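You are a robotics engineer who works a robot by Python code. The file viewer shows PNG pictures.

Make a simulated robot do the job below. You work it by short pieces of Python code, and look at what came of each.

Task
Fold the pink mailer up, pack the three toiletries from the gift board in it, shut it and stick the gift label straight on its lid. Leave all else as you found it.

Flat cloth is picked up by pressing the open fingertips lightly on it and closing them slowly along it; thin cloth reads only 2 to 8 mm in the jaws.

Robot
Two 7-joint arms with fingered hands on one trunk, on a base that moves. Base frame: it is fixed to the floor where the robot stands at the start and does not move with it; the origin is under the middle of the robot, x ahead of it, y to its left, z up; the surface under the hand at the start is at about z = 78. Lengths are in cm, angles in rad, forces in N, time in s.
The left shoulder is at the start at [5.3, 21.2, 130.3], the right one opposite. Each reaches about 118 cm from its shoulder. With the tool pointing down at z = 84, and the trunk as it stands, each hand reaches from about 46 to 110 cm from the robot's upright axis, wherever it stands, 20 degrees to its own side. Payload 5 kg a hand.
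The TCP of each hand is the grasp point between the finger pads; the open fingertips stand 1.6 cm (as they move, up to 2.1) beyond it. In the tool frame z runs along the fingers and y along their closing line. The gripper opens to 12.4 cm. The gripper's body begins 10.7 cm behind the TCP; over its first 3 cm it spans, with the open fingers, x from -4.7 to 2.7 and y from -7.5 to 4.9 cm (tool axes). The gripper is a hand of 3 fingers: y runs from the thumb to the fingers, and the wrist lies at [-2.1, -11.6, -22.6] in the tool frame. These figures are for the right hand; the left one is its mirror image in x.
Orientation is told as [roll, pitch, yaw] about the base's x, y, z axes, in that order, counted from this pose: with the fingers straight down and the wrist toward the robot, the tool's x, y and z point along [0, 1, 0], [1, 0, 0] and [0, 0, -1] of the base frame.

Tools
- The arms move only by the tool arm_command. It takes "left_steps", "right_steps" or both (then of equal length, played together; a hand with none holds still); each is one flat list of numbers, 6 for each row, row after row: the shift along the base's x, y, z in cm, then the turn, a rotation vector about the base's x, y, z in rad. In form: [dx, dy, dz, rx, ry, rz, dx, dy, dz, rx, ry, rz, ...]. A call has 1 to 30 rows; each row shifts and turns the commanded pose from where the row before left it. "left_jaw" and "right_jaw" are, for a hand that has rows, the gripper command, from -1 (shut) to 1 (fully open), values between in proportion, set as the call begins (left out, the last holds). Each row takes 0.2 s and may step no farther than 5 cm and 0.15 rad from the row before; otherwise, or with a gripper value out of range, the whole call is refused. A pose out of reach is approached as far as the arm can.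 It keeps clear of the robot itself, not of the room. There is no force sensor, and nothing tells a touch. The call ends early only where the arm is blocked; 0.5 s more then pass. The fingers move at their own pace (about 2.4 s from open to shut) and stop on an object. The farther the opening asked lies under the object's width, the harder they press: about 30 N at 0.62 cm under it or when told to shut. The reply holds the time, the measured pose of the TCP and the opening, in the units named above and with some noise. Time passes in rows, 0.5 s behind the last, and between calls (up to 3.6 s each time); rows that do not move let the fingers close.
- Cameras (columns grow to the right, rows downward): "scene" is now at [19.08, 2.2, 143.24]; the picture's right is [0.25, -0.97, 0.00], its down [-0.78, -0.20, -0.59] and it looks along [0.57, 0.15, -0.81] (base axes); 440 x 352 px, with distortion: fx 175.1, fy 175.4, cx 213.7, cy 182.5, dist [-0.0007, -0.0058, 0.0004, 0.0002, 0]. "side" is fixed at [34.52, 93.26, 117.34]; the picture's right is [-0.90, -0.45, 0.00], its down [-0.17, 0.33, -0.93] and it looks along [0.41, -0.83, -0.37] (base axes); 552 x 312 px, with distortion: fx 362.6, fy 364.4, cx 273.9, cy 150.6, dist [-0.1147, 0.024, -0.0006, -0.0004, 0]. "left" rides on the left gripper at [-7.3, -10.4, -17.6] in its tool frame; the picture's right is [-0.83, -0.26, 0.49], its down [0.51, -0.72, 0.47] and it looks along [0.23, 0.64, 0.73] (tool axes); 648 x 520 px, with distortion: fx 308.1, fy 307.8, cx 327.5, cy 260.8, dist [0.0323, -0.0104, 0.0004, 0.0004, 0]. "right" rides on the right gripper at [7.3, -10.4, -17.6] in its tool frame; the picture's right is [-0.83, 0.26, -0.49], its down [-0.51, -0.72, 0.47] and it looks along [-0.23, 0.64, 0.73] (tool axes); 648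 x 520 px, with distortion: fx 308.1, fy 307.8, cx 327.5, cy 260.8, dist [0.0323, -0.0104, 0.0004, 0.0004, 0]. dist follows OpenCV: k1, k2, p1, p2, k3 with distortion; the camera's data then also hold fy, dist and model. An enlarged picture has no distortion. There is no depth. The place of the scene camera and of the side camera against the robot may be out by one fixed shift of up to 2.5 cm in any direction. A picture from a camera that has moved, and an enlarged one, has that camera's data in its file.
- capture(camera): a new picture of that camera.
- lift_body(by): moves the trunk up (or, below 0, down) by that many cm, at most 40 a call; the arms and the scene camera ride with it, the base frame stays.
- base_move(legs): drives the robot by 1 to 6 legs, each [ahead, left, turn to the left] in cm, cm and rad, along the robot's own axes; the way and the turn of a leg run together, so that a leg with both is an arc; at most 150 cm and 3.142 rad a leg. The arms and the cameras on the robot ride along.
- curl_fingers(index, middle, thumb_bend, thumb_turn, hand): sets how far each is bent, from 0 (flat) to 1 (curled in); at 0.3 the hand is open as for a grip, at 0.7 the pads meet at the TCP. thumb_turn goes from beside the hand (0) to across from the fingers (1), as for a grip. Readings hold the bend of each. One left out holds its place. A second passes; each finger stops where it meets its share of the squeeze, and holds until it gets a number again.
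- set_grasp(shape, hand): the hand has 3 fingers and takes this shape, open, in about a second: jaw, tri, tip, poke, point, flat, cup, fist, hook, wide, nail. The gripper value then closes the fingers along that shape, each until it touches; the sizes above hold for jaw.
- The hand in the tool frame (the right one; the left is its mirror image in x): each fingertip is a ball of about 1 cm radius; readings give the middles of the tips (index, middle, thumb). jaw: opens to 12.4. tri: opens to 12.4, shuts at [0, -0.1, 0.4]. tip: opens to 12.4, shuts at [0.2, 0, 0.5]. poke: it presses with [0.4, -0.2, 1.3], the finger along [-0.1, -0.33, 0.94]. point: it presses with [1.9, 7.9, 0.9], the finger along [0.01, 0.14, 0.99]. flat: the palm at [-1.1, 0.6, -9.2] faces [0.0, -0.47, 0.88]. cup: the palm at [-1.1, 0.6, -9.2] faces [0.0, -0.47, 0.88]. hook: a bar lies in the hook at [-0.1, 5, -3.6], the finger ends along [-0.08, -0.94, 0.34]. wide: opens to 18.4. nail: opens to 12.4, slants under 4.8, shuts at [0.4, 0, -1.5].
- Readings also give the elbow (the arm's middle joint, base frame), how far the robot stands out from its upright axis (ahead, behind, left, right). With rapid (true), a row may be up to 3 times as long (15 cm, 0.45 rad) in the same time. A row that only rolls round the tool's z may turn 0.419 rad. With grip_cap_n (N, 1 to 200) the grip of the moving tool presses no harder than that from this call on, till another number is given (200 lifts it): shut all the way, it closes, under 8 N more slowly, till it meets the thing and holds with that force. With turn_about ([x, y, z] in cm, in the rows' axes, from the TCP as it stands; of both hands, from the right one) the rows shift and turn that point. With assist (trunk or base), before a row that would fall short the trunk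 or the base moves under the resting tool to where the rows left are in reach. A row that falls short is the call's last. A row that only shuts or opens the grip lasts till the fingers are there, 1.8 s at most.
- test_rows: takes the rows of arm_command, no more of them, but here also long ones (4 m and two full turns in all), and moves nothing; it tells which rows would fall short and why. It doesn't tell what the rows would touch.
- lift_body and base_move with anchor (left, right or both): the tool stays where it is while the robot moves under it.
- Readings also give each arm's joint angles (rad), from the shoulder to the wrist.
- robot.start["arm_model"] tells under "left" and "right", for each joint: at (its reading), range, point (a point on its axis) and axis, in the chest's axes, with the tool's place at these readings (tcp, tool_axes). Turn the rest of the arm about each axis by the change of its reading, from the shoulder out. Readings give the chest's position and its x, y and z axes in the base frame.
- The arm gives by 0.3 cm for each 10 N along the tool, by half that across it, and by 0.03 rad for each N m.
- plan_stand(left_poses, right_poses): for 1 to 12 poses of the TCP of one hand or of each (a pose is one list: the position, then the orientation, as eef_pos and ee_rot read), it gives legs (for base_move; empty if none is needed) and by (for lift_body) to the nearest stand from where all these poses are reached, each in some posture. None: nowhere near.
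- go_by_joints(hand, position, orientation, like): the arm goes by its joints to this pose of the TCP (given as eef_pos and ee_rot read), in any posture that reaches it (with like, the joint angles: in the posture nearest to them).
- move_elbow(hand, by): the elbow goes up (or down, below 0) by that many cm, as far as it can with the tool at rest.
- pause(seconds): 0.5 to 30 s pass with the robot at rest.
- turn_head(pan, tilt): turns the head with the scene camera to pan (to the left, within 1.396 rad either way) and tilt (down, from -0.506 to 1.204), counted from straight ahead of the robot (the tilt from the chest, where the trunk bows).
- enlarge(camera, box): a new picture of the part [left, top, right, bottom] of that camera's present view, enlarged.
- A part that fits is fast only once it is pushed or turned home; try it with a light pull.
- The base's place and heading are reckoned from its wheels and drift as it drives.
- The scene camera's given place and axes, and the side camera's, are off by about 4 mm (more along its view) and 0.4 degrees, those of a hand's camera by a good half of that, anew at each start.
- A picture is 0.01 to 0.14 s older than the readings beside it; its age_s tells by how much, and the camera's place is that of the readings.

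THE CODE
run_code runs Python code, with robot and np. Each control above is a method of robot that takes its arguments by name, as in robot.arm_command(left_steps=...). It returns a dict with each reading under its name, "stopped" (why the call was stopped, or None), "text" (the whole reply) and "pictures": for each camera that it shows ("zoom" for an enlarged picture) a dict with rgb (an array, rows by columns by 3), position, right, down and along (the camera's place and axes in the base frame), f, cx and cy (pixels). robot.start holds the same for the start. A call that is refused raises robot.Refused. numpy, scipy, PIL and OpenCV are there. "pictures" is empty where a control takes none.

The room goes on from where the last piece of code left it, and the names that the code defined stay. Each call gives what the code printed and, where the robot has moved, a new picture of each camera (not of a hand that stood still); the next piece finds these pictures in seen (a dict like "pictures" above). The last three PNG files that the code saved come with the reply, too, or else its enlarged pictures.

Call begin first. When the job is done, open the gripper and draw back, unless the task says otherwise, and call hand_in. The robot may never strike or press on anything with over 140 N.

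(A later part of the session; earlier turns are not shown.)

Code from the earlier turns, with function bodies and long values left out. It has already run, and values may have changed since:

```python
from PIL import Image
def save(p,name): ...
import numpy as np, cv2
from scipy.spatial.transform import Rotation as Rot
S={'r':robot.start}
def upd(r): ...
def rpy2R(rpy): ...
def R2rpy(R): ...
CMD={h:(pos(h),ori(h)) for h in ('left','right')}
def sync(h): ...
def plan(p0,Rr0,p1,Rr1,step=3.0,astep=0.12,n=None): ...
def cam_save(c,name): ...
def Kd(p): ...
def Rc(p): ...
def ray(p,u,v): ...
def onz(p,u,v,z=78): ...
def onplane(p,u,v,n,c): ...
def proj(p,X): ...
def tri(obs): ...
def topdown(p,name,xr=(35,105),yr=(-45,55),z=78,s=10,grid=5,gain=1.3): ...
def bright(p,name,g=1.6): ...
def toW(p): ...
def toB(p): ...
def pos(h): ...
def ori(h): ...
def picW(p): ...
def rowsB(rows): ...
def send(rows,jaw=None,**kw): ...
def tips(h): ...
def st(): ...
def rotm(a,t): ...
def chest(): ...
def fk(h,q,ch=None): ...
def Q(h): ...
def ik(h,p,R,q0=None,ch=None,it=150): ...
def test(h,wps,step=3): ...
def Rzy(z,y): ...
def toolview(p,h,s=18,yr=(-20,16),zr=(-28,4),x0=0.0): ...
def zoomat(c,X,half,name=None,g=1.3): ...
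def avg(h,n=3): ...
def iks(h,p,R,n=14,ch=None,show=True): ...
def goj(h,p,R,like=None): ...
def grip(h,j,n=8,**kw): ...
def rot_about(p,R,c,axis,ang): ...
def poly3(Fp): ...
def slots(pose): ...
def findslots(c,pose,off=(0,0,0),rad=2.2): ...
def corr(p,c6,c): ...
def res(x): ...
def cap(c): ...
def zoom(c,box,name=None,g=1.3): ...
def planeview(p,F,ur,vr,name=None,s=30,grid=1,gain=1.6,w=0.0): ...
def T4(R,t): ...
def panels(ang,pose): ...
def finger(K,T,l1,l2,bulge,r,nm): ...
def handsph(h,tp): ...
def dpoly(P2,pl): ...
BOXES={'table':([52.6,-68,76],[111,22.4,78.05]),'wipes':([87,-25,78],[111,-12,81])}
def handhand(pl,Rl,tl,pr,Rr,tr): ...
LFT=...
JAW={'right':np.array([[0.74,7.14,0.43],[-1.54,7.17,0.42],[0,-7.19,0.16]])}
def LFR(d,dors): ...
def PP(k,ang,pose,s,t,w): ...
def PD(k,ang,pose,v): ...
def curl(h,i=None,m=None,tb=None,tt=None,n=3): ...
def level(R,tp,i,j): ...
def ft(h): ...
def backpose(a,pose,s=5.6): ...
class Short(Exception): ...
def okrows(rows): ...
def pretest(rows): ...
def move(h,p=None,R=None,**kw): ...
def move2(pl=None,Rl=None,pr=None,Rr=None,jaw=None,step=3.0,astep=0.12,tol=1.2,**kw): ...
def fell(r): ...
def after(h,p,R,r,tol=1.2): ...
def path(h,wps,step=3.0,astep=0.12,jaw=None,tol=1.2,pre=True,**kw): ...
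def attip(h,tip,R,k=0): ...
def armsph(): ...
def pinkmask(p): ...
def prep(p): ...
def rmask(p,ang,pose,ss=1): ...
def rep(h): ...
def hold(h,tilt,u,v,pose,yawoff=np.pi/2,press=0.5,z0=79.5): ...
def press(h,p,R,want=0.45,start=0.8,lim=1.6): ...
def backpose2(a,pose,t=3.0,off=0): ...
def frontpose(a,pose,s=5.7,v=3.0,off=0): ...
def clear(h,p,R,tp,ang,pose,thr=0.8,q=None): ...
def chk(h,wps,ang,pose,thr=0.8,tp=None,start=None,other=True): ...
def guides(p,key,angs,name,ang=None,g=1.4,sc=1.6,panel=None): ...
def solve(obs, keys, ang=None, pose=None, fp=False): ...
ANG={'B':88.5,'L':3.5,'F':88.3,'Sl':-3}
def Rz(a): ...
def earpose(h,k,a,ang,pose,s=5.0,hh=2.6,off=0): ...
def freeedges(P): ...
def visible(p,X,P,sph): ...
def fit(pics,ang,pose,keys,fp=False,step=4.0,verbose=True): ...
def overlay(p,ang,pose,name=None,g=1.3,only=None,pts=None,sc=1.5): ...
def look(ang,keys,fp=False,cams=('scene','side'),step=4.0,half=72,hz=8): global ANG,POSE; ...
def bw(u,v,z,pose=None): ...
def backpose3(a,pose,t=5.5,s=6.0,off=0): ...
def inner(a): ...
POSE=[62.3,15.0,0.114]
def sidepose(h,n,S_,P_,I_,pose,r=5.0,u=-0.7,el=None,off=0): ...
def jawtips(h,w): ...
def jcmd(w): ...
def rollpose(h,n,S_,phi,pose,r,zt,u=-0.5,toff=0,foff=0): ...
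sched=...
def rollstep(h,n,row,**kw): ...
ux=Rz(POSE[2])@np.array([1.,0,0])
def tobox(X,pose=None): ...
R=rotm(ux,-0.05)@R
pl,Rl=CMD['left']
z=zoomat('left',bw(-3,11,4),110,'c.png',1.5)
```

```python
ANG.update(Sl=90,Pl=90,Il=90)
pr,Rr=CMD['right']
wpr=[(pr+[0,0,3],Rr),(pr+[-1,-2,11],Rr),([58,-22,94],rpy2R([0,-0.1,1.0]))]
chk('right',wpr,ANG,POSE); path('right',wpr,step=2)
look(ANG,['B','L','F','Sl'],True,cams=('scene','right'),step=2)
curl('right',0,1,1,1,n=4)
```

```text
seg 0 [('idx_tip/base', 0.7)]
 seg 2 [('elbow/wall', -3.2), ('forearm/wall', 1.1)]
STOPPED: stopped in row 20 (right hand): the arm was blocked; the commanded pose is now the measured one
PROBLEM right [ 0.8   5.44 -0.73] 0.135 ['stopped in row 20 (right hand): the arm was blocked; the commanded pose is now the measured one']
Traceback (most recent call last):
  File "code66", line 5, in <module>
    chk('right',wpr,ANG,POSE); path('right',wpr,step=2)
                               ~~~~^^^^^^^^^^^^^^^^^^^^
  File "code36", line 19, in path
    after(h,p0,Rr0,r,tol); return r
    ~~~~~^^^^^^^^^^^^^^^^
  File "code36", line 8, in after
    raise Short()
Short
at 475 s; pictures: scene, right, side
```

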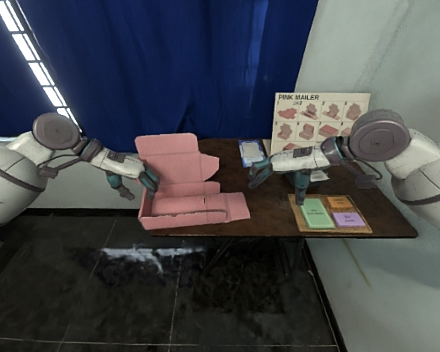

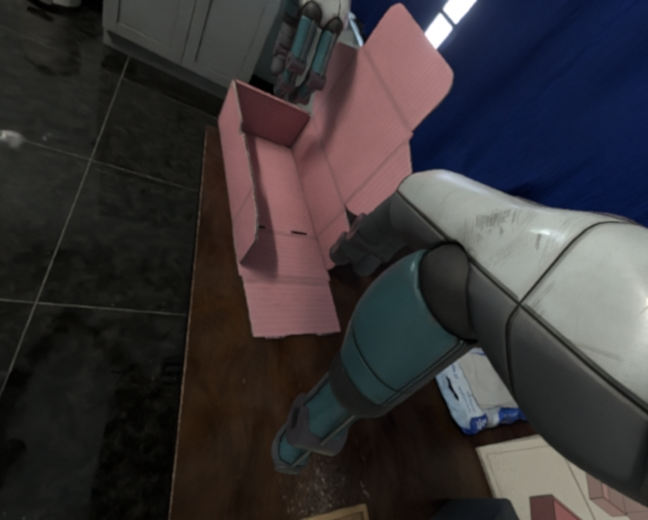

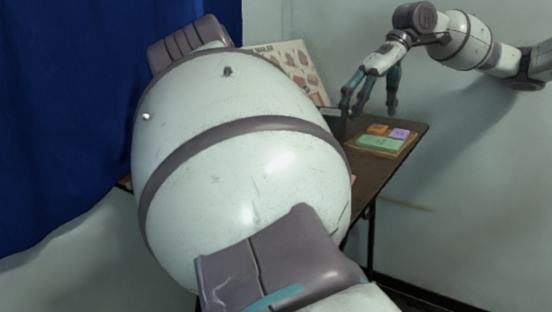

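```python
print(S['r']['text']); st()
r=upd(robot.move_elbow(hand='right',by=-12)); sync('right'); st()
_path=path
def envchk(h,wps):
    p0,Rr0=CMD[h]; q=Q(h); nm,c,r=handsph(h,ft(h))
    for p,R in wps:
        p=p0 if p is None else np.array(p,float); R=Rr0 if R is None else R
        rv=Rot.from_matrix(R@Rr0.T).as_rotvec(); n=max(1,int(np.linalg.norm(p-p0)/3),int(np.linalg.norm(rv)/0.15))
        for t in np.linspace(0,1,n+1)[1:]:
            pp,RR=p0+(p-p0)*t,Rot.from_rotvec(rv*t).as_matrix()@Rr0; q,e=ik(h,pp,RR,q,it=25); _,_,pts,_=fk(h,q)
            X=np.r_[c@RR.T+pp,pts[3]+(pts[5]-pts[3])*np.linspace(0,1,10)[:-1,None]]; rr=np.r_[r,[7,6,6.5,7,9,9.3,9,7,5.5]]; names=nm+['elbow']+['forearm']*8
            for k,(lo,hi) in BOXES.items():
                d=np.linalg.norm(np.maximum(np.maximum(np.array(lo)-X,X-np.array(hi)),0),axis=1)-rr
                lim=np.array([ (3.0 if k=='wall' else 1.0) if n_ in('elbow','forearm','wrist','cam','flange') else (-0.9 if k=='table' else 0.2) for n_ in names])
                if k in SKIP: lim[:len(nm)]=np.where([n_[:3] in('idx','mid','thb') for n_ in nm],-9,lim[:len(nm)])
                if (d<lim).any(): i=np.argmin(d-lim); print('REFUSED',h,names[i],k,round(d[i],1),'at',pp); raise Short()
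        p0,Rr0=p,R
SKIP=set()
def path(h,wps,**kw):
    envchk(h,wps); return _path(h,wps,**kw)
def move(h,p=None,R=None,**kw): return path(h,[(p,R)],**kw)
```

```text
t: 474.5
left_eef_pos: [57.77, 50.36, 88.87]
left_ee_rot: [0.003, -0.054, -1.553]
left_gripper_width: 3.92
left_shape: jaw
left_bend: [0.57, 0.57, 0.57, 1.0]
left_fingertips: [[-0.84, 2.86, 0.52], [1.62, 2.88, 0.51], [-0.02, -3.04, 0.39]]
left_joint angles: [1.133, 1.005, -0.532, 1.972, 1.677, -1.367, -0.766]
left_elbow: [26.6, 89.99, 98.85]
right_eef_pos: [51.13, 9.57, 93.27]
right_ee_rot: [-0.032, -0.094, 1.022]
right_gripper_width: 12.05
right_shape: jaw
right_bend: [0.31, 0.3, 0.32, 0.98]
right_fingertips: [[0.72, 6.82, 0.51], [-1.6, 7.16, 0.46], [-0.02, -7.37, 0.24]]
right_joint angles: [1.213, 1.049, -0.642, 2.215, 1.429, -1.161, -0.216]
right_elbow: [13.84, -31.27, 101.54]
right joints allow a turn about the tool's z of: [2.618, -3.142]
trunk travel left (down, up): [-39.1, 17.2]
robot x, y, heading: [-5.45, 32.6, -0.112]
stands out: [67.8, 27.4, 70.3, 71.0]
chest position: [0.44, 32.02, 120.71]
chest axes: [[0.8588, -0.0934, -0.5038], [0.1079, 0.9942, -0.0004], [0.5009, -0.054, 0.8638]]
head pan, tilt: [0.002, 0.799]
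stopped in row 20 (right hand): the arm was blocked; the commanded pose is now the measured one
left [60.84 24.71 88.87] [ 0.   -0.05 -1.44] w 3.92 jaw bend [0.57, 0.57, 0.57, 1.0] elb [25.43 60.61 98.85] q [ 1.13  1.   -0.53  1.97  1.68 -1.37 -0.77] 
   tips [[60.38, 21.75, 88.5], [62.82, 22.05, 88.52], [60.43, 27.7, 88.32]]
right [ 58.8  -16.56  93.27] [-0.03 -0.09  1.13] w 12.05 jaw bend [0.31, 0.3, 0.32, 0.98] elb [ 26.31 -61.31 101.54] q [ 1.21  1.05 -0.64  2.21  1.43 -1.16 -0.22] 
   tips [[61.06, -10.07, 93.38], [63.29, -10.75, 93.54], [55.73, -23.2, 92.34]]
t 474.5 base [-5.45, 32.6, -0.112] chest [  5.92   0.08 120.71]
left [60.86 24.73 88.89] [ 0.   -0.05 -1.44] w 3.92 jaw bend [0.57, 0.57, 0.57, 1.0] elb [25.34 60.71 99.17] q [ 1.13  1.   -0.53  1.97  1.68 -1.37 -0.77] 
   tips [[60.4, 21.76, 88.51], [62.84, 22.06, 88.52], [60.45, 27.72, 88.35]]
right [ 58.83 -16.56  93.28] [-0.03 -0.1   1.14] w 12.05 jaw bend [0.31, 0.3, 0.32, 0.98] elb [ 26.76 -53.62  90.01] q [ 0.98  0.77 -0.28  2.21  1.31 -1.48 -0.29] 
   tips [[61.07, -10.06, 93.42], [63.31, -10.74, 93.57], [55.77, -23.2, 92.32]]
t 475.8 base [-5.45, 32.6, -0.112] chest [  5.95   0.05 120.71]
at 476 s; pictures: scene, side
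```

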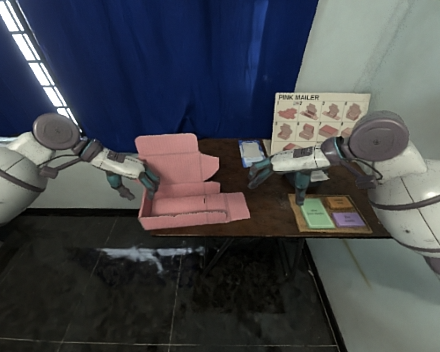

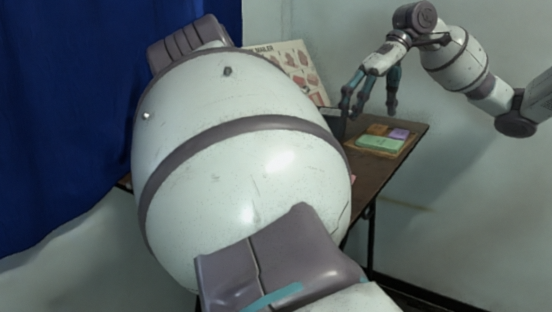

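```python
move('right',[50,-20,92],rpy2R([0,-0.4,0.7]))
print(toW(S['r']['right_elbow']),S['r']['stands out'])
print(curl('right',0,1,1,1,n=4))
look(ANG,['B','L','F','Sl'],True,cams=('scene','right'),step=2); st()
```

```text
TEST: right hand would fall short: row 5 (row 5: joint 4 at its end (1 is at the shoulder); short by 1.5 cm and 0.087 rad; the last pose is in reach with the trunk moved by 5.0 cm; with assist the robot looks for a place from which the rows are in reach)
right fingertips at the last pose, as now bent (base frame): [[47.0, 11.3, 94.1], [48.7, 9.5, 94.2], [36.5, 3.3, 88.9]]
Traceback (most recent call last):
  File "code67", line 22, in move
    def move(h,p=None,R=None,**kw): return path(h,[(p,R)],**kw)
                                           ~~~~^^^^^^^^^^^^^^^^
  File "code67", line 21, in path
    envchk(h,wps); return _path(h,wps,**kw)
                          ~~~~~^^^^^^^^^^^^
  File "code36", line 15, in path
    if pre: pretest({h:rows if len(rows)<=30 else coarse})
            ~~~~~~~^^^^^^^^^^^^^^^^^^^^^^^^^^^^^^^^^^^^^^^
  File "code35", line 19, in pretest
    if not t.startswith('every row is in reach'): print('TEST:',t); raise Short()
                                                                    ^^^^^^^^^^^^^
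Short
at 476 s; pictures: scene, side
```

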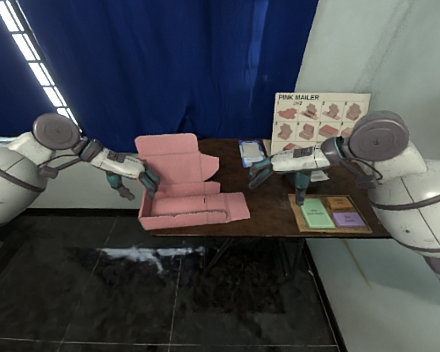

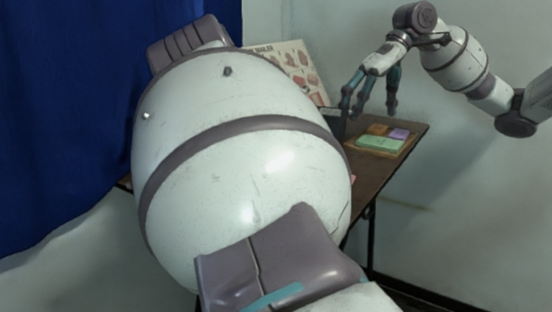

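```python
def survey(h,poses,angs,pose,tp,q=None,thr=0.5):
    q=Q(h) if q is None else q
    for (p,R),an in zip(poses,angs):
        q,e=ik(h,p,R,q); _,_,pts,_=fk(h,q); print(p.round(0),'e%.1f'%e,q,'elb',pts[3].round(0),clear(h,p,R,tp,an,pose,thr,q))
PT=[61,12,-0.4]
def attip(h,tip,R,k=0,tp=None): return (np.array(tip,float)-R@(TPO[h] if TPO.get(h) is not None else ft(h))[k],R)
TPO={'right':LFT['right']}
for k in('Fr','Br'):
    aa=(0,60,125); survey('right',[earpose('right',k,a,ANG,PT) for a in aa],[{**ANG,k:a} for a in aa],PT,LFT['right'])
A2={**ANG,'Fr':90,'Br':90}; sq=[(-10,0,0),(20,6,6),(60,6,6),(90,6,6),(90,30,30),(90,60,60)]
o=[sidepose('right','r',*s,PT,u=-2.5) for s in sq]; survey('right',[a for a,b in o],[{**A2,**b} for a,b in o],PT,LFT['right'])
o=[rollpose('right','r',s[0],s[1],PT,s[2],s[3]) for s in sched[::4]]; survey('right',[a for a,w,b in o],[{**A2,**b} for a,w,b in o],PT,jawtips('right',4))
TPO={}
ph,Rh=hold('left',-0.12,0,9.6,PT,yawoff=-np.pi/2); survey('left',[(ph,Rh)],[A2],PT,JAW['left'])
```

```text
[39. -7. 78.] e5.2 [ 0.7   0.75 -0.71  2.48  0.53 -1.43  0.45] elb [ 17. -52.  84.] idx_tip/Fr -0.0; idx_dist/Fr 0.2;
[46. -9. 78.] e0.0 [ 0.79  0.83 -0.66  2.46  0.72 -1.38  0.29] elb [ 20. -55.  88.] idx_tip/Fr -0.0; idx_dist/Fr 0.5;
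[51. -6. 79.] e0.0 [ 0.98  0.73 -0.74  2.29  0.9  -1.41  0.05] elb [ 27. -51.  87.] idx_tip/Fr 0.0; idx_dist/Fr 0.4;
[ 63. -17.  78.] e0.0 [ 1.03  0.7  -0.51  1.89  1.31 -1.53 -0.78] elb [ 29. -50.  88.] idx_tip/Br -0.0; idx_dist/Br 0.1;
[ 56. -14.  79.] e0.0 [ 0.91  0.72 -0.5   2.15  1.12 -1.48 -0.38] elb [ 25. -51.  87.] idx_tip/Br 0.0; idx_dist/Br 0.4;
[54. -7. 79.] e0.0 [ 0.89  0.62 -0.57  2.25  0.85 -1.51 -0.03] elb [ 25. -47.  83.] idx_tip/Br -0.0; idx_dist/Br 0.4;
[ 49. -13.  64.] e0.0 [ 0.15  0.35  0.03  1.82  2.01 -0.99 -1.73] elb [ -5. -38.  77.] idx_dist/Ir -0.3; idx_tip/Ir 0.0;
[ 48. -14.  72.] e0.0 [ 0.12  0.49  0.03  2.06  1.89 -0.85 -1.46] elb [ -6. -44.  80.] idx_tip/Ir 0.0; idx_dist/Ir 0.4;
[ 50. -10.  80.] e0.0 [ 0.25  0.69 -0.11  2.28  1.48 -0.71 -0.86] elb [  1. -51.  83.] idx_tip/Ir -0.0;
[51. -6. 84.] e0.0 [ 0.54  0.67 -0.29  2.39  1.04 -1.02 -0.31] elb [ 12. -50.  82.] idx_tip/Ir -0.0;
[52. -4. 85.] e0.0 [ 0.87  0.58 -0.5   2.38  0.89 -1.48 -0.01] elb [ 24. -46.  82.] idx_tip/Ir 0.0;
[51. -3. 85.] e0.0 [ 1.11  0.44 -0.71  2.26  0.85 -1.93  0.21] elb [ 35. -39.  84.] idx_tip/Ir 0.0;
[56.  1. 86.] e0.0 [ 0.51  0.41 -0.23  2.17  1.52 -0.83 -0.93] elb [ 10. -39.  75.] thb_tip/Sr -0.7; mid_tip/Ir -0.4; idx_tip/Ir -0.4; thb_dist/Sr -0.1; thb_dist/Pr -0.1; thb_tip/Pr -0.1; idx_dist/Ir 0.5; thb_dist/Ir 0.5;
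[57.  4. 85.] e0.0 [ 0.88  0.43 -0.51  2.2   0.95 -1.29 -0.27] elb [ 26. -39.  79.] thb_tip/Sr -0.7; mid_tip/Ir -0.5; idx_tip/Ir -0.5; thb_dist/Sr -0.3; thb_tip/Fr -0.0; thb_dist/Pr 0.0; thb_tip/Br 0.4; idx_dist/Ir 0.4;
[57.  4. 82.] e0.0 [ 0.98  0.42 -0.62  2.15  0.88 -1.48 -0.18] elb [ 30. -39.  81.] mid_tip/Ir 0.2; idx_tip/Ir 0.2; thb_tip/Sr 0.4;
[56.  3. 81.] e0.0 [ 1.    0.42 -0.65  2.14  0.86 -1.55 -0.16] elb [ 31. -39.  81.] 
[65. 21. 80.] e0.0 [ 1.2   0.81 -0.68  1.74  1.65 -1.53 -1.35] elb [31. 54. 94.] idx_tip/base 0.2; idx_tip/table 0.5;
at 476 s; pictures: none, as the robot has not moved
```

```python
move('right',[56,-17,91],rpy2R([0,-0.1,1.0]))
print(curl('right',0,1,1,1,n=4))
look(ANG,['B','L','F','Sl'],True,cams=('scene','right'),step=2)
for k in('Fr','Br'):
    aa=(-15,60,125); survey('right',[earpose('right',k,a,ANG,POSE) for a in aa],[{**ANG,k:max(a,0)} for a in aa],POSE,ft('right'))
def hold(h,tilt,u,v,pose,yawoff=np.pi/2,z0=79.5,w=12.3):
    tp=jawtips(h,w); R=rotm([0,0,1],pose[2])@rotm([0,1,0],tilt)@rpy2R([0,0,yawoff]); R=level(R,tp,0,2); th=tp@R.T
    p=PP('base',{},pose,u,v,0); p[2]=z0-th[:,2].min(); return p,R
ph,Rh=hold('left',-0.15,0.2,1.5,POSE,yawoff=-np.pi/2,w=7.5)
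survey('left',[(ph,Rh)],[{**ANG,'Fr':125,'Br':125}],POSE,jawtips('left',7.5),thr=1.5)
```

```text
[[ 1.55 11.87 -2.99]
 [-1.44 -0.9  -6.9 ]
 [ 1.43  4.39 -4.25]]
{'B': 85.5, 'L': 2.2, 'F': 90.5, 'Sl': 88, 'Fl': 89.0, 'Bl': 87.5, 'Pl': 90, 'Il': 90} [62.26, 14.39, 0.126] cost 189.6
[ 52. -13.  78.] e0.0 [ 0.75  0.75 -0.42  2.26  1.06 -1.39 -0.32] elb [ 19. -52.  85.] 
[ 60. -12.  78.] e0.0 [ 0.98  0.66 -0.54  2.02  1.17 -1.48 -0.52] elb [ 28. -49.  86.] idx_tip/Fr 0.0; idx_dist/Fr 0.5;
[63. -6. 79.] e0.0 [ 1.13  0.54 -0.65  1.88  1.21 -1.56 -0.69] elb [ 34. -44.  87.] idx_tip/Fr -0.0; idx_dist/Fr 0.4;
[80. -9. 78.] e0.0 [ 1.47  0.36 -0.76  1.18  1.39 -1.72 -1.42] elb [ 46. -36.  95.] 
[ 71. -10.  79.] e0.0 [ 1.29  0.52 -0.69  1.6   1.35 -1.63 -1.02] elb [ 39. -43.  91.] idx_tip/Br 0.0; idx_dist/Br 0.4;
[66. -6. 79.] e0.0 [ 1.19  0.53 -0.68  1.81  1.21 -1.52 -0.65] elb [ 36. -43.  88.] idx_tip/Br -0.0; idx_dist/Br 0.5;
[62. 16. 80.] e0.0 [ 1.07  0.87 -0.66  2.02  1.35 -1.2  -0.73] elb [27. 56. 93.] idx_tip/base 0.2; thb_tip/base 0.2; idx_tip/table 0.5; thb_tip/table 0.5; mid_tip/base 0.6; mid_tip/table 0.8; mid_dist/Br 0.8; idx_dist/base 1.1; idx_prox/Fr 1.1; mid_prox/Br 1.3; idx_dist/table 1.3; thb_dist/base 1.3; thb_prox/Il 1.3; thb_prox/Pl 1.3; idx_dist/Fr 1.3; thb_dist/table 1.5;
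at 481 s; pictures: scene, right, side, a.png, b.png
```

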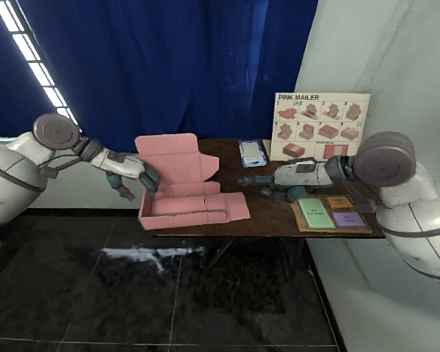

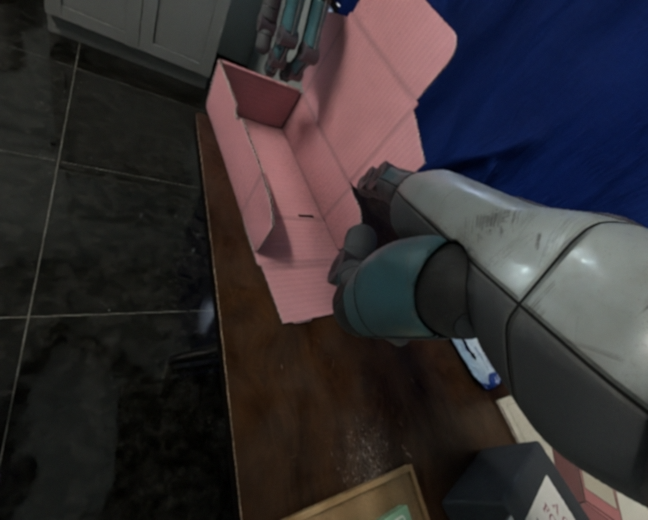

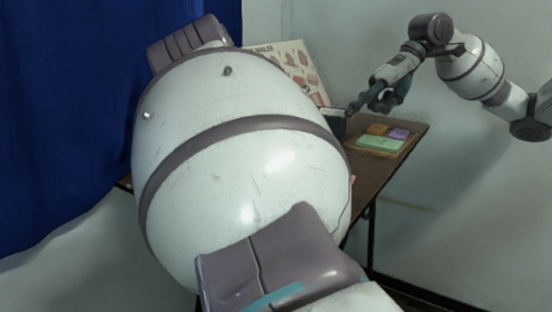

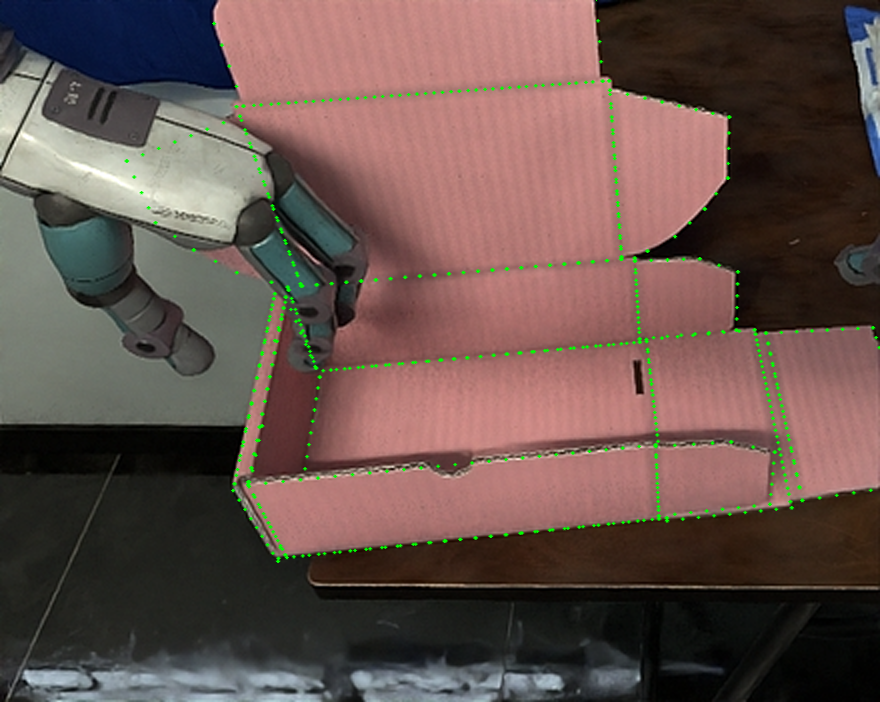

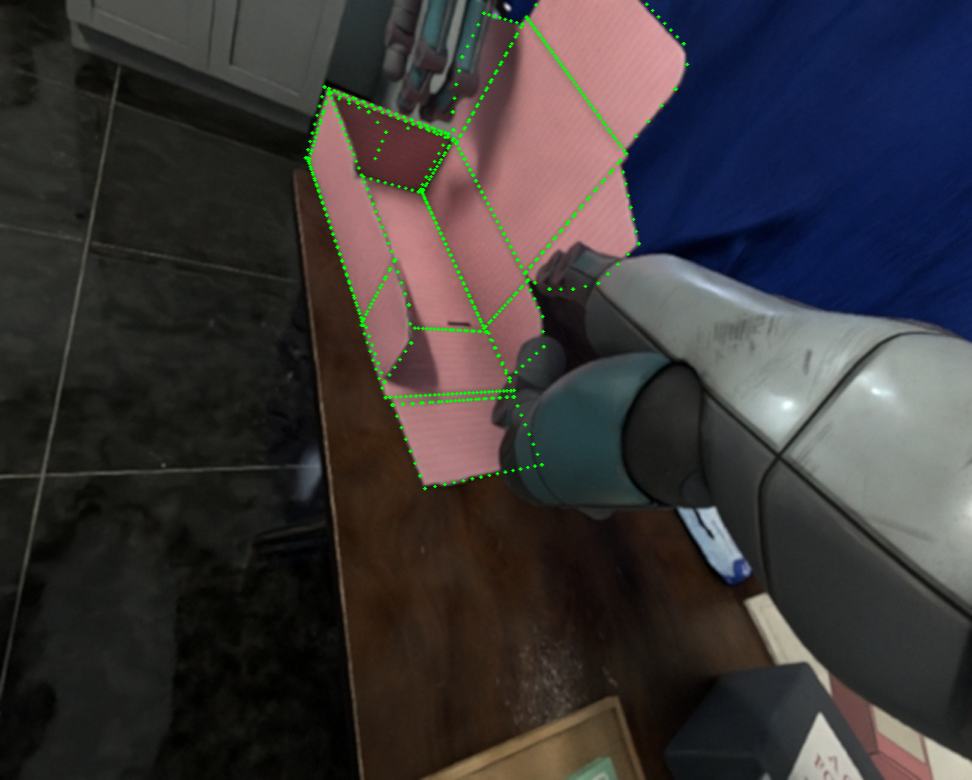

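```python
ANG.update(Sl=89.5)
def go(h,wps,ang=None,lim=0.3,tp=None,**kw):
    m=chk(h,wps,ang or ANG,POSE,tp=tp)
    if m<lim: print('NOT RUN, clearance',m); raise Short()
    return path(h,wps,**kw)
ph,Rh=hold('left',-0.15,0.2,1.7,POSE,yawoff=-np.pi/2,w=7.0)
go('left',[(ph+[0,0,9.5],Rh),(ph+[0,0,1.5],Rh)],tp=jawtips('left',7),jaw=jcmd(7),step=2); press('left',ph,Rh,want=0.35)
pe,Re=earpose('right','Fr',-15,ANG,POSE)
go('right',[(pe+[-1,-2,10],Re),(pe,Re)],step=2)
path('right',[earpose('right','Fr',a,ANG,POSE) for a in list(range(-8,121,8))+[125]],step=1.5)
z=zoomat('scene',bw(-2,-9,3),37); a1=guides(z,'Fr',[110,115,120,125],None,sc=2)
path('right',[earpose('right','Fr',a,ANG,POSE) for a in range(116,60,-8)]+[attip('right',bw(-2,-19,5),CMD['right'][1])],step=1.5)
look({**ANG,'Fr':88},['B','L','F','Fr'],True,cams=('scene','right'),step=2);Image.fromarray(a1).save('c.png')
```

```text
pressed dz 0.1 e 0.32 tipz [79.59 79.9  79.54]
{'B': 84.0, 'L': 4.0, 'F': 87.5, 'Sl': 89.5, 'Fl': 89.0, 'Bl': 87.5, 'Pl': 90, 'Il': 90, 'Fr': -3.0} [63.94, 17.15, 0.467] cost 87.9
at 495 s; pictures: scene, right, left, side, a.png, b.png, c.png
```

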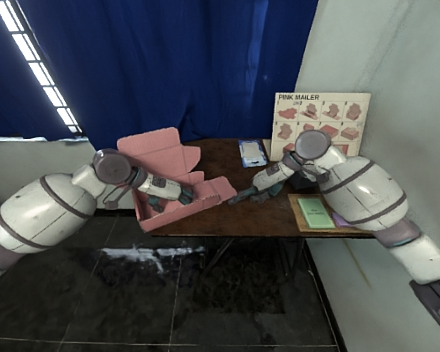

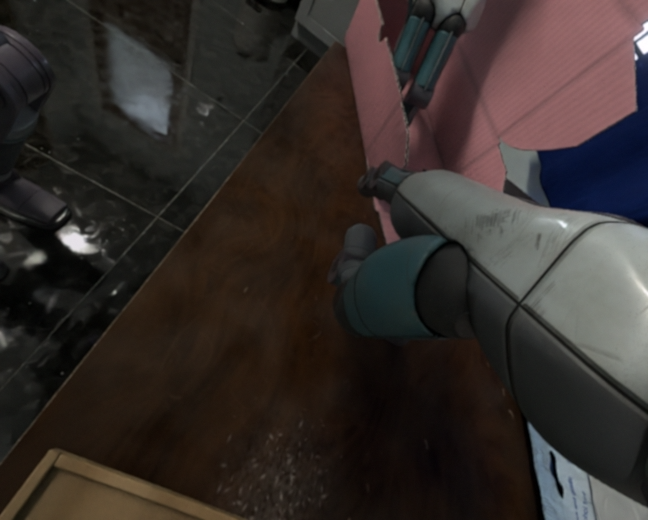

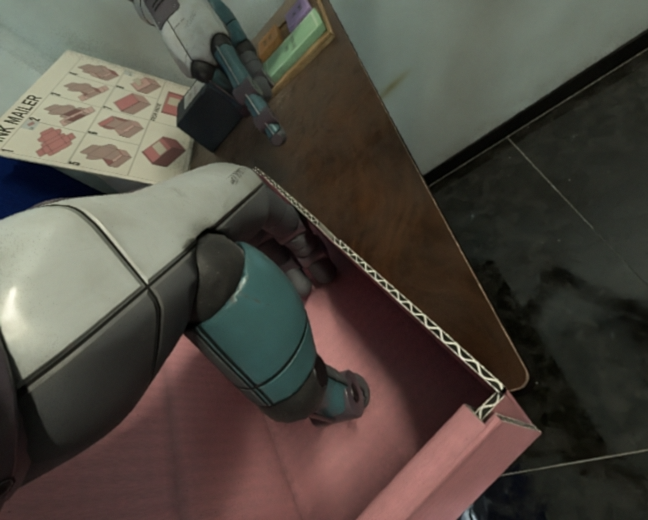

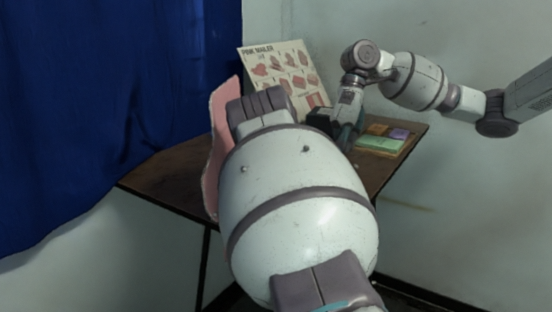

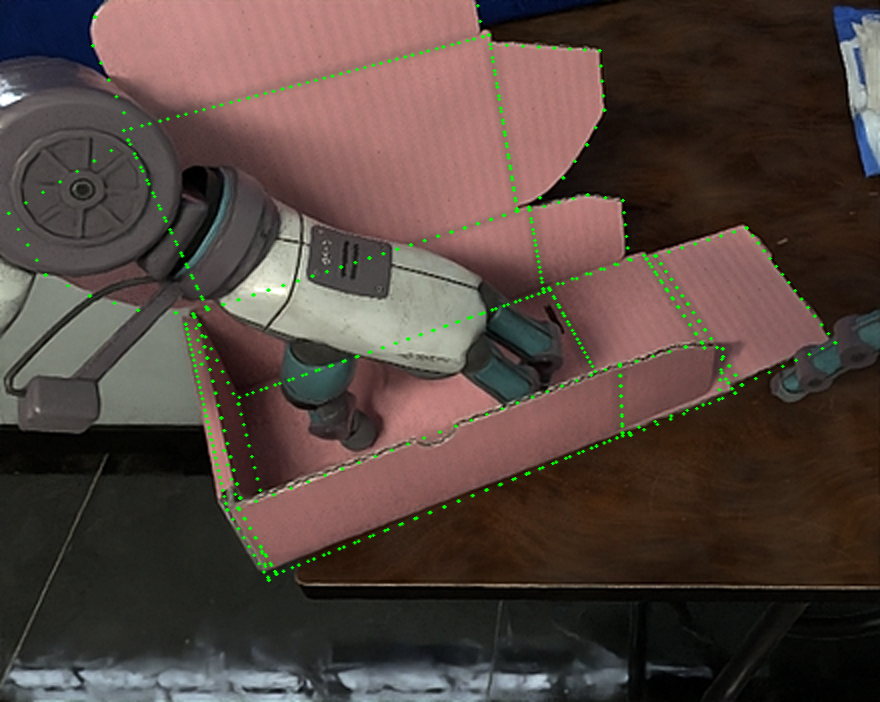

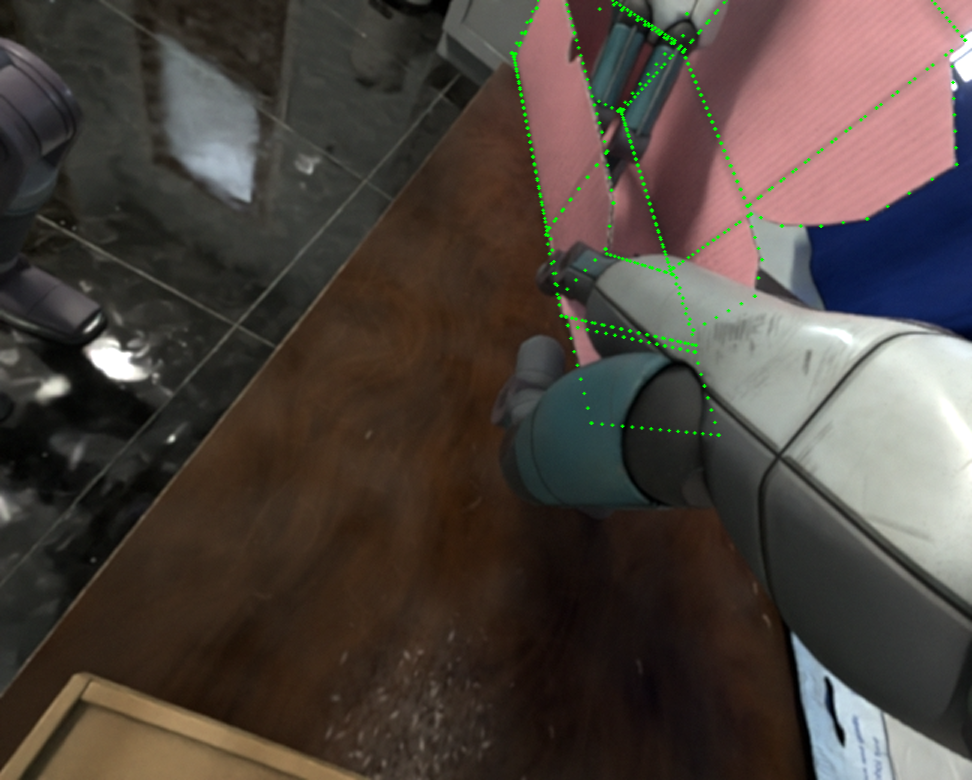

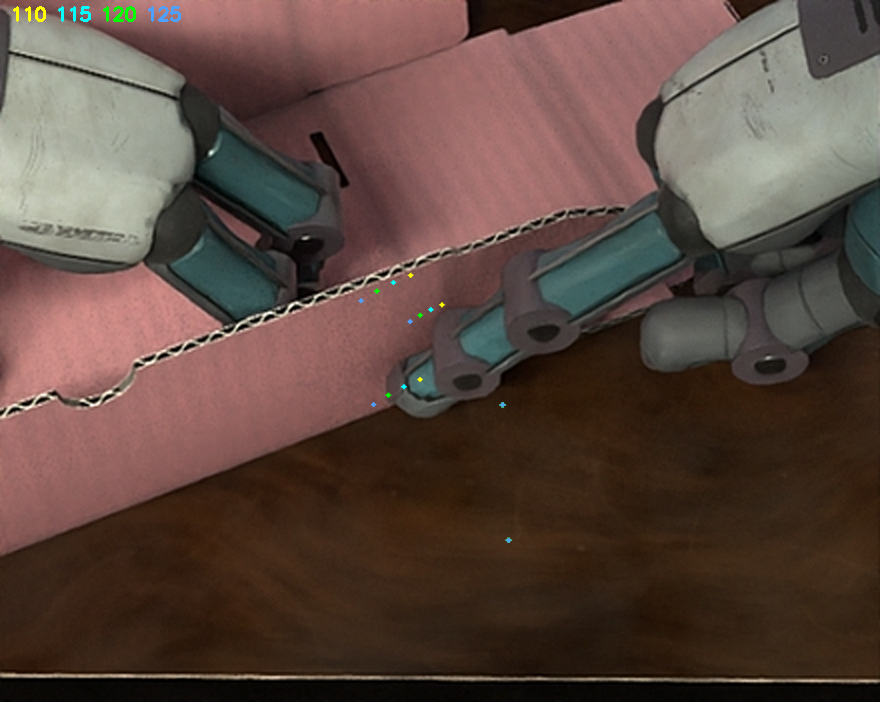

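```python
ANG['Fr']=0; POSE=[64.05,17.1,0.467]
print(tobox(tips('left')))
pr,Rr=CMD['right']; move('right',pr+[-3,-5,7],Rr,step=2)
pl,Rl=CMD['left']
print(clear('left',pl,Rl,ft('left'),ANG,POSE,1.0))
path('left',[(pl+[0,0,3],Rl)],step=1)
def wallgrip(n,pose,z=2.6,u=-0.3,tilt=-0.05):
    side=1 if n=='l' else -1
    R=Rz(pose[2])@rotm([0,1,0],tilt)@rpy2R([0,0,-side*np.pi/2]); return bw(u,side*10.45,z,pose),R
pg,Rg=wallgrip('l',POSE)
go('left',[(pl+[0,0,11],Rl),(pg+[0,0,8.5],Rg)],lim=-0.3,step=1.5)
grip('left',jcmd(4),5)
look(ANG,['B','L','F','Sl'],True,cams=('scene','right'),step=2);
```

```text
[[-4.16 -4.2   1.28]
 [-1.9  -5.19  1.5 ]
 [-0.47  3.94  1.26]]
idx_prox/F 0.2; thb_tip/base 0.3; idx_tip/base 0.3; idx_dist/F 0.4; thb_tip/table 0.5; idx_tip/table 0.5; mid_tip/base 0.6; mid_tip/table 0.8;
{'B': 87.0, 'L': 0.5, 'F': 84.5, 'Sl': 88.5, 'Fl': 89.0, 'Bl': 87.5, 'Pl': 90, 'Il': 90, 'Fr': 0} [64.21, 17.42, 0.457] cost 116.9
at 503 s; pictures: scene, right, left, side, a.png, b.png
```

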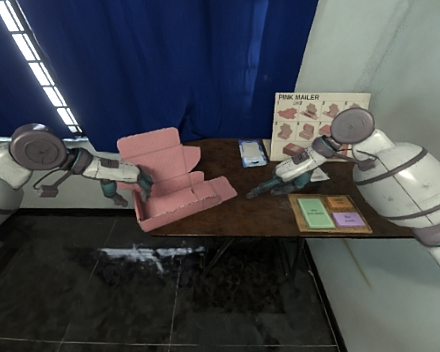

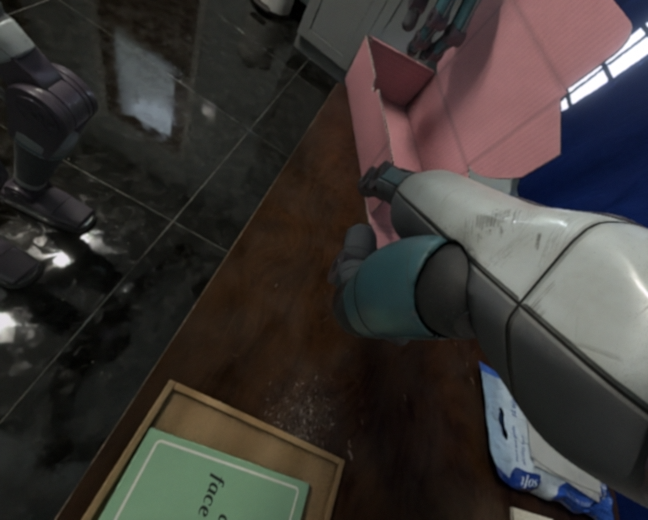

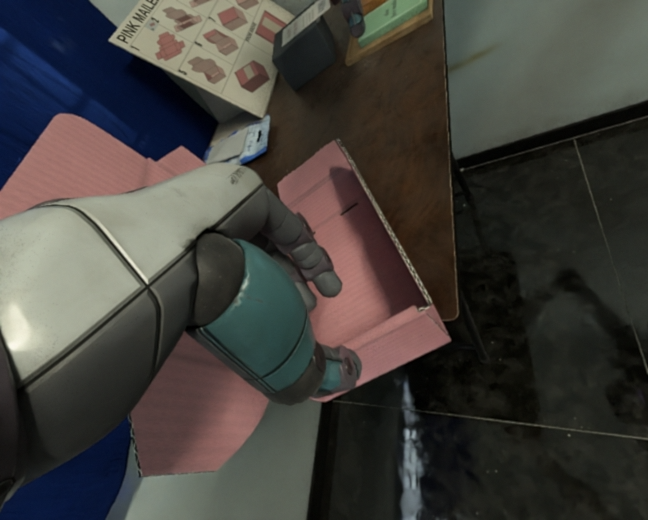

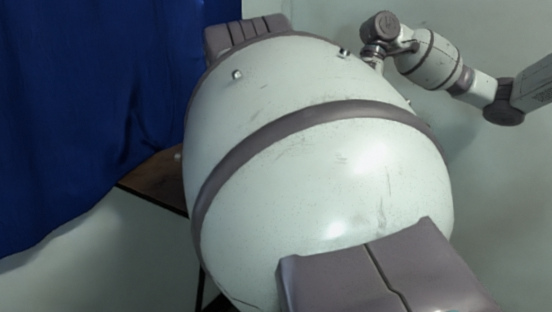

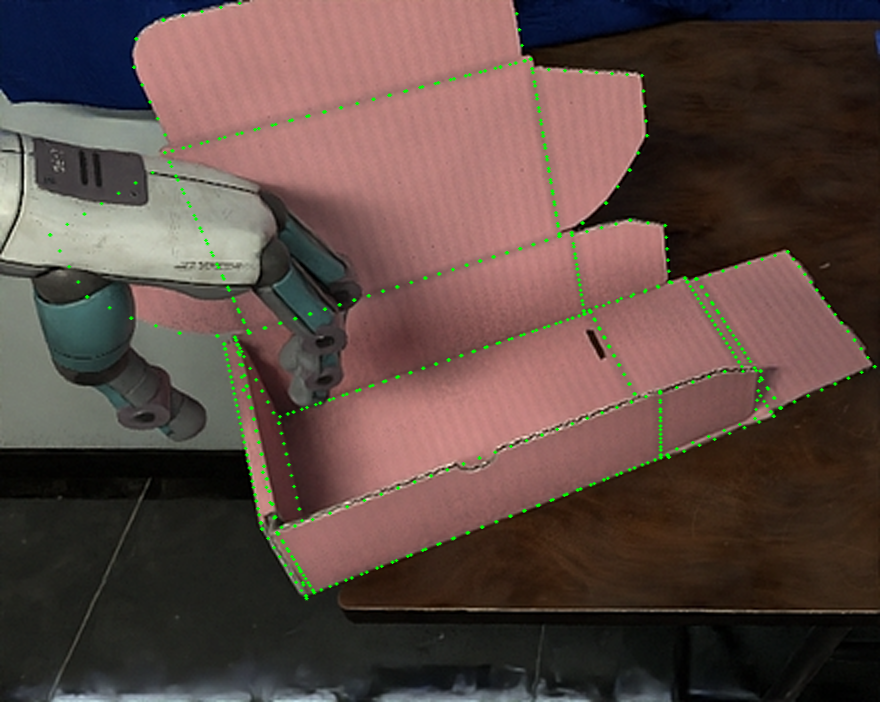

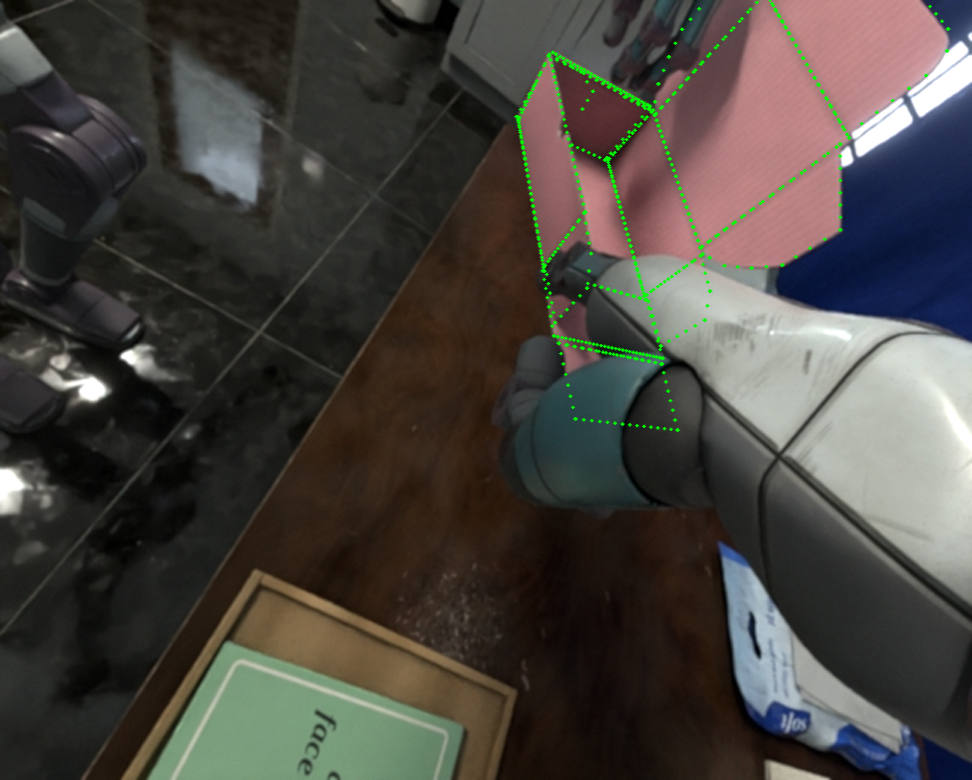

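```python
pg,Rg=wallgrip('l',POSE)
go('left',[(pg+[0,0,7],Rg),(pg,Rg)],step=1.5)
grip('left',-1,7,grip_cap_n=25); print(S['r']['left_gripper_width'])
def carry(h,PT,lift=0.0,n=10):
    global POSE
    p0,Rr0=CMD[h]; c0=np.array([POSE[0],POSE[1],78.]); wps=[]
    for t in np.linspace(0,1,n+1)[1:]:
        M=Rz((PT[2]-POSE[2])*t); c=c0+np.array([PT[0]-POSE[0],PT[1]-POSE[1],0])*t
        wps.append((c+M@(p0-c0)+[0,0,lift*min(1,t*n,(1-t)*n)],M@Rr0))
    path(h,wps,step=1.0,astep=0.04); POSE=list(PT)
carry('left',[63.5,12.3,0.05],lift=0.1)
look(ANG,['B','L','F','Sl'],True,cams=('scene','right'),step=2);
```

```text
0.26
{'B': 85.0, 'L': 2.2, 'F': 86.0, 'Sl': 87.5, 'Fl': 89.0, 'Bl': 87.5, 'Pl': 90, 'Il': 90, 'Fr': 0} [64.22, 12.02, 0.12] cost 100.1
at 512 s; pictures: scene, left, side, a.png, b.png
```

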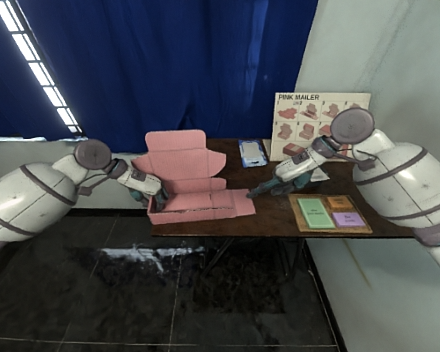

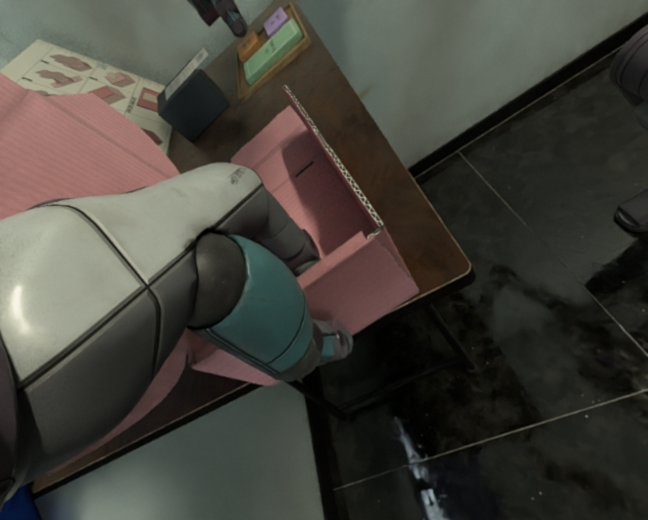

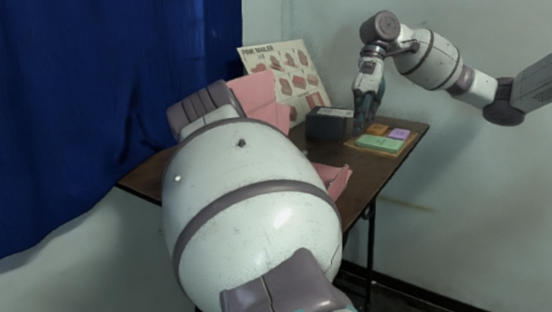

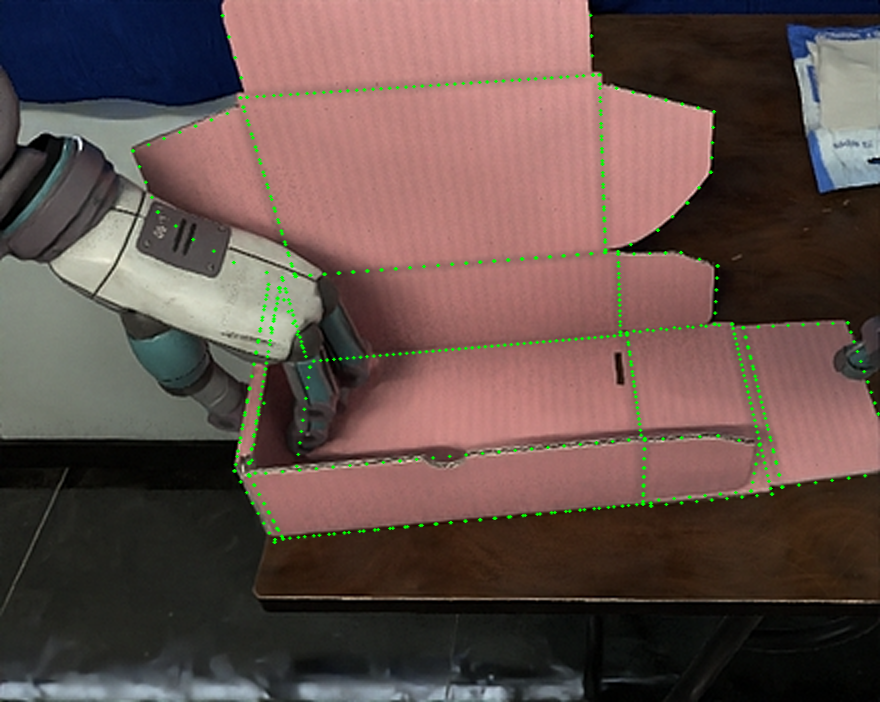

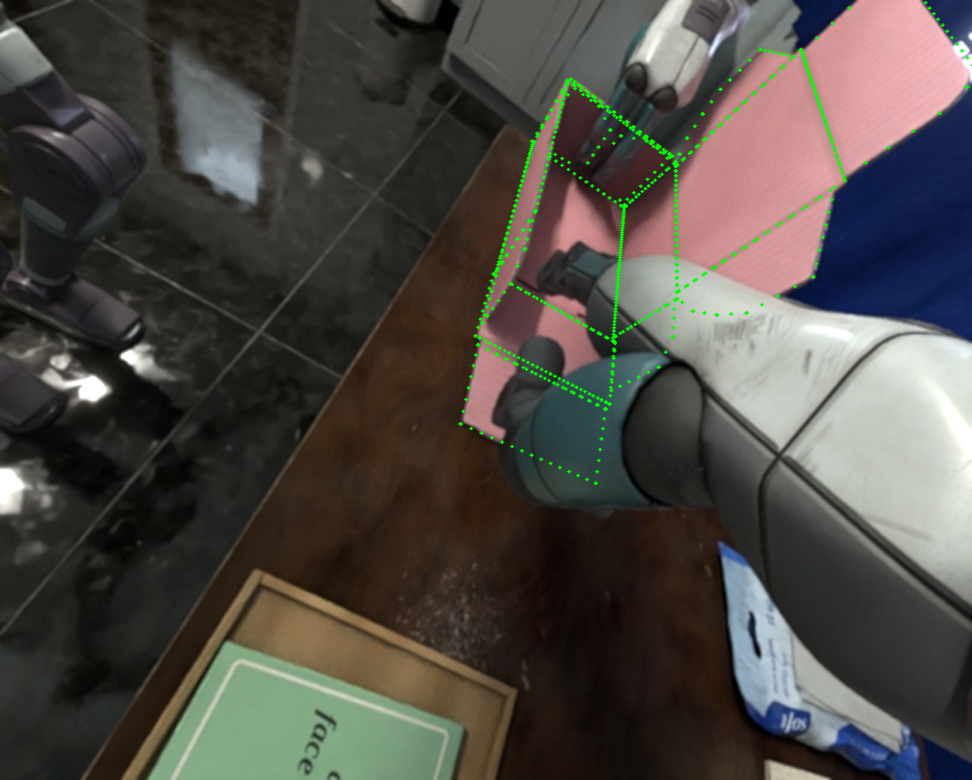

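```python
def press(h,p,R,want=0.4,start=0.8,lim=1.6,ztip=79.36):
    move(h,p+[0,0,start],R,step=1.0); dz=-0.1
    while dz>-lim:
        _path(h,[(p+[0,0,dz],R)],pre=False); send({h:[[0]*6]}); e=pos(h)[2]-CMD[h][0][2]
        if e>want and tips(h)[:,2].min()<ztip: break
        dz-=0.2
    print('pressed dz',round(dz,2),'e',round(e,2),'tipz',tips(h)[:,2])
grip('left',jcmd(4),6,grip_cap_n=200)
pl,Rl=CMD['left']; move('left',pl+[0,0,8.5],Rl,step=2)
look(ANG,['B','L','F','Sl'],True,cams=('scene',),step=2)
ph,Rh=hold('left',-0.15,0.2,1.7,POSE,yawoff=-np.pi/2,w=7.0)
go('left',[(ph+[0,0,9.8],Rh),(ph+[0,0,1.5],Rh)],tp=jawtips('left',7),jaw=jcmd(7),step=2); press('left',ph,Rh)
pe,Re=earpose('right','Fr',-15,ANG,POSE)
go('right',[(pe+[-1,-2,9],Re),(pe,Re)],step=2)
path('right',[earpose('right','Fr',a,ANG,POSE) for a in list(range(-8,41,8))],step=1.5)
look({**ANG,'Fr':35},['F','Fr'],True,cams=('scene',),step=2);
```

```text
{'B': 87.5, 'L': 0.5, 'F': 84.0, 'Sl': 88.0, 'Fl': 89.0, 'Bl': 87.5, 'Pl': 90, 'Il': 90, 'Fr': 0} [64.46, 12.1, 0.12] cost 62.9
err left [ 0.12 -0.27  0.35]
err left [ 0.12 -0.26  0.57]
err left [ 0.12 -0.3   0.75]
err left [ 0.08 -0.28  0.94]
err left [ 0.09 -0.27  1.13]
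PROBLEM left [ 0.14 -0.27  1.35] 0.018 []
Traceback (most recent call last):
  File "code74", line 13, in <module>
    go('left',[(ph+[0,0,9.8],Rh),(ph+[0,0,1.5],Rh)],tp=jawtips('left',7),jaw=jcmd(7),step=2); press('left',ph,Rh)
                                                                                              ~~~~~^^^^^^^^^^^^^^
  File "code74", line 5, in press
    _path(h,[(p+[0,0,dz],R)],pre=False); send({h:[[0]*6]}); e=pos(h)[2]-CMD[h][0][2]
    ~~~~~^^^^^^^^^^^^^^^^^^^^^^^^^^^^^^
  File "code36", line 19, in path
    after(h,p0,Rr0,r,tol); return r
    ~~~~~^^^^^^^^^^^^^^^^
  File "code36", line 8, in after
    raise Short()
Short
at 525 s; pictures: scene, left, side, a.png
```

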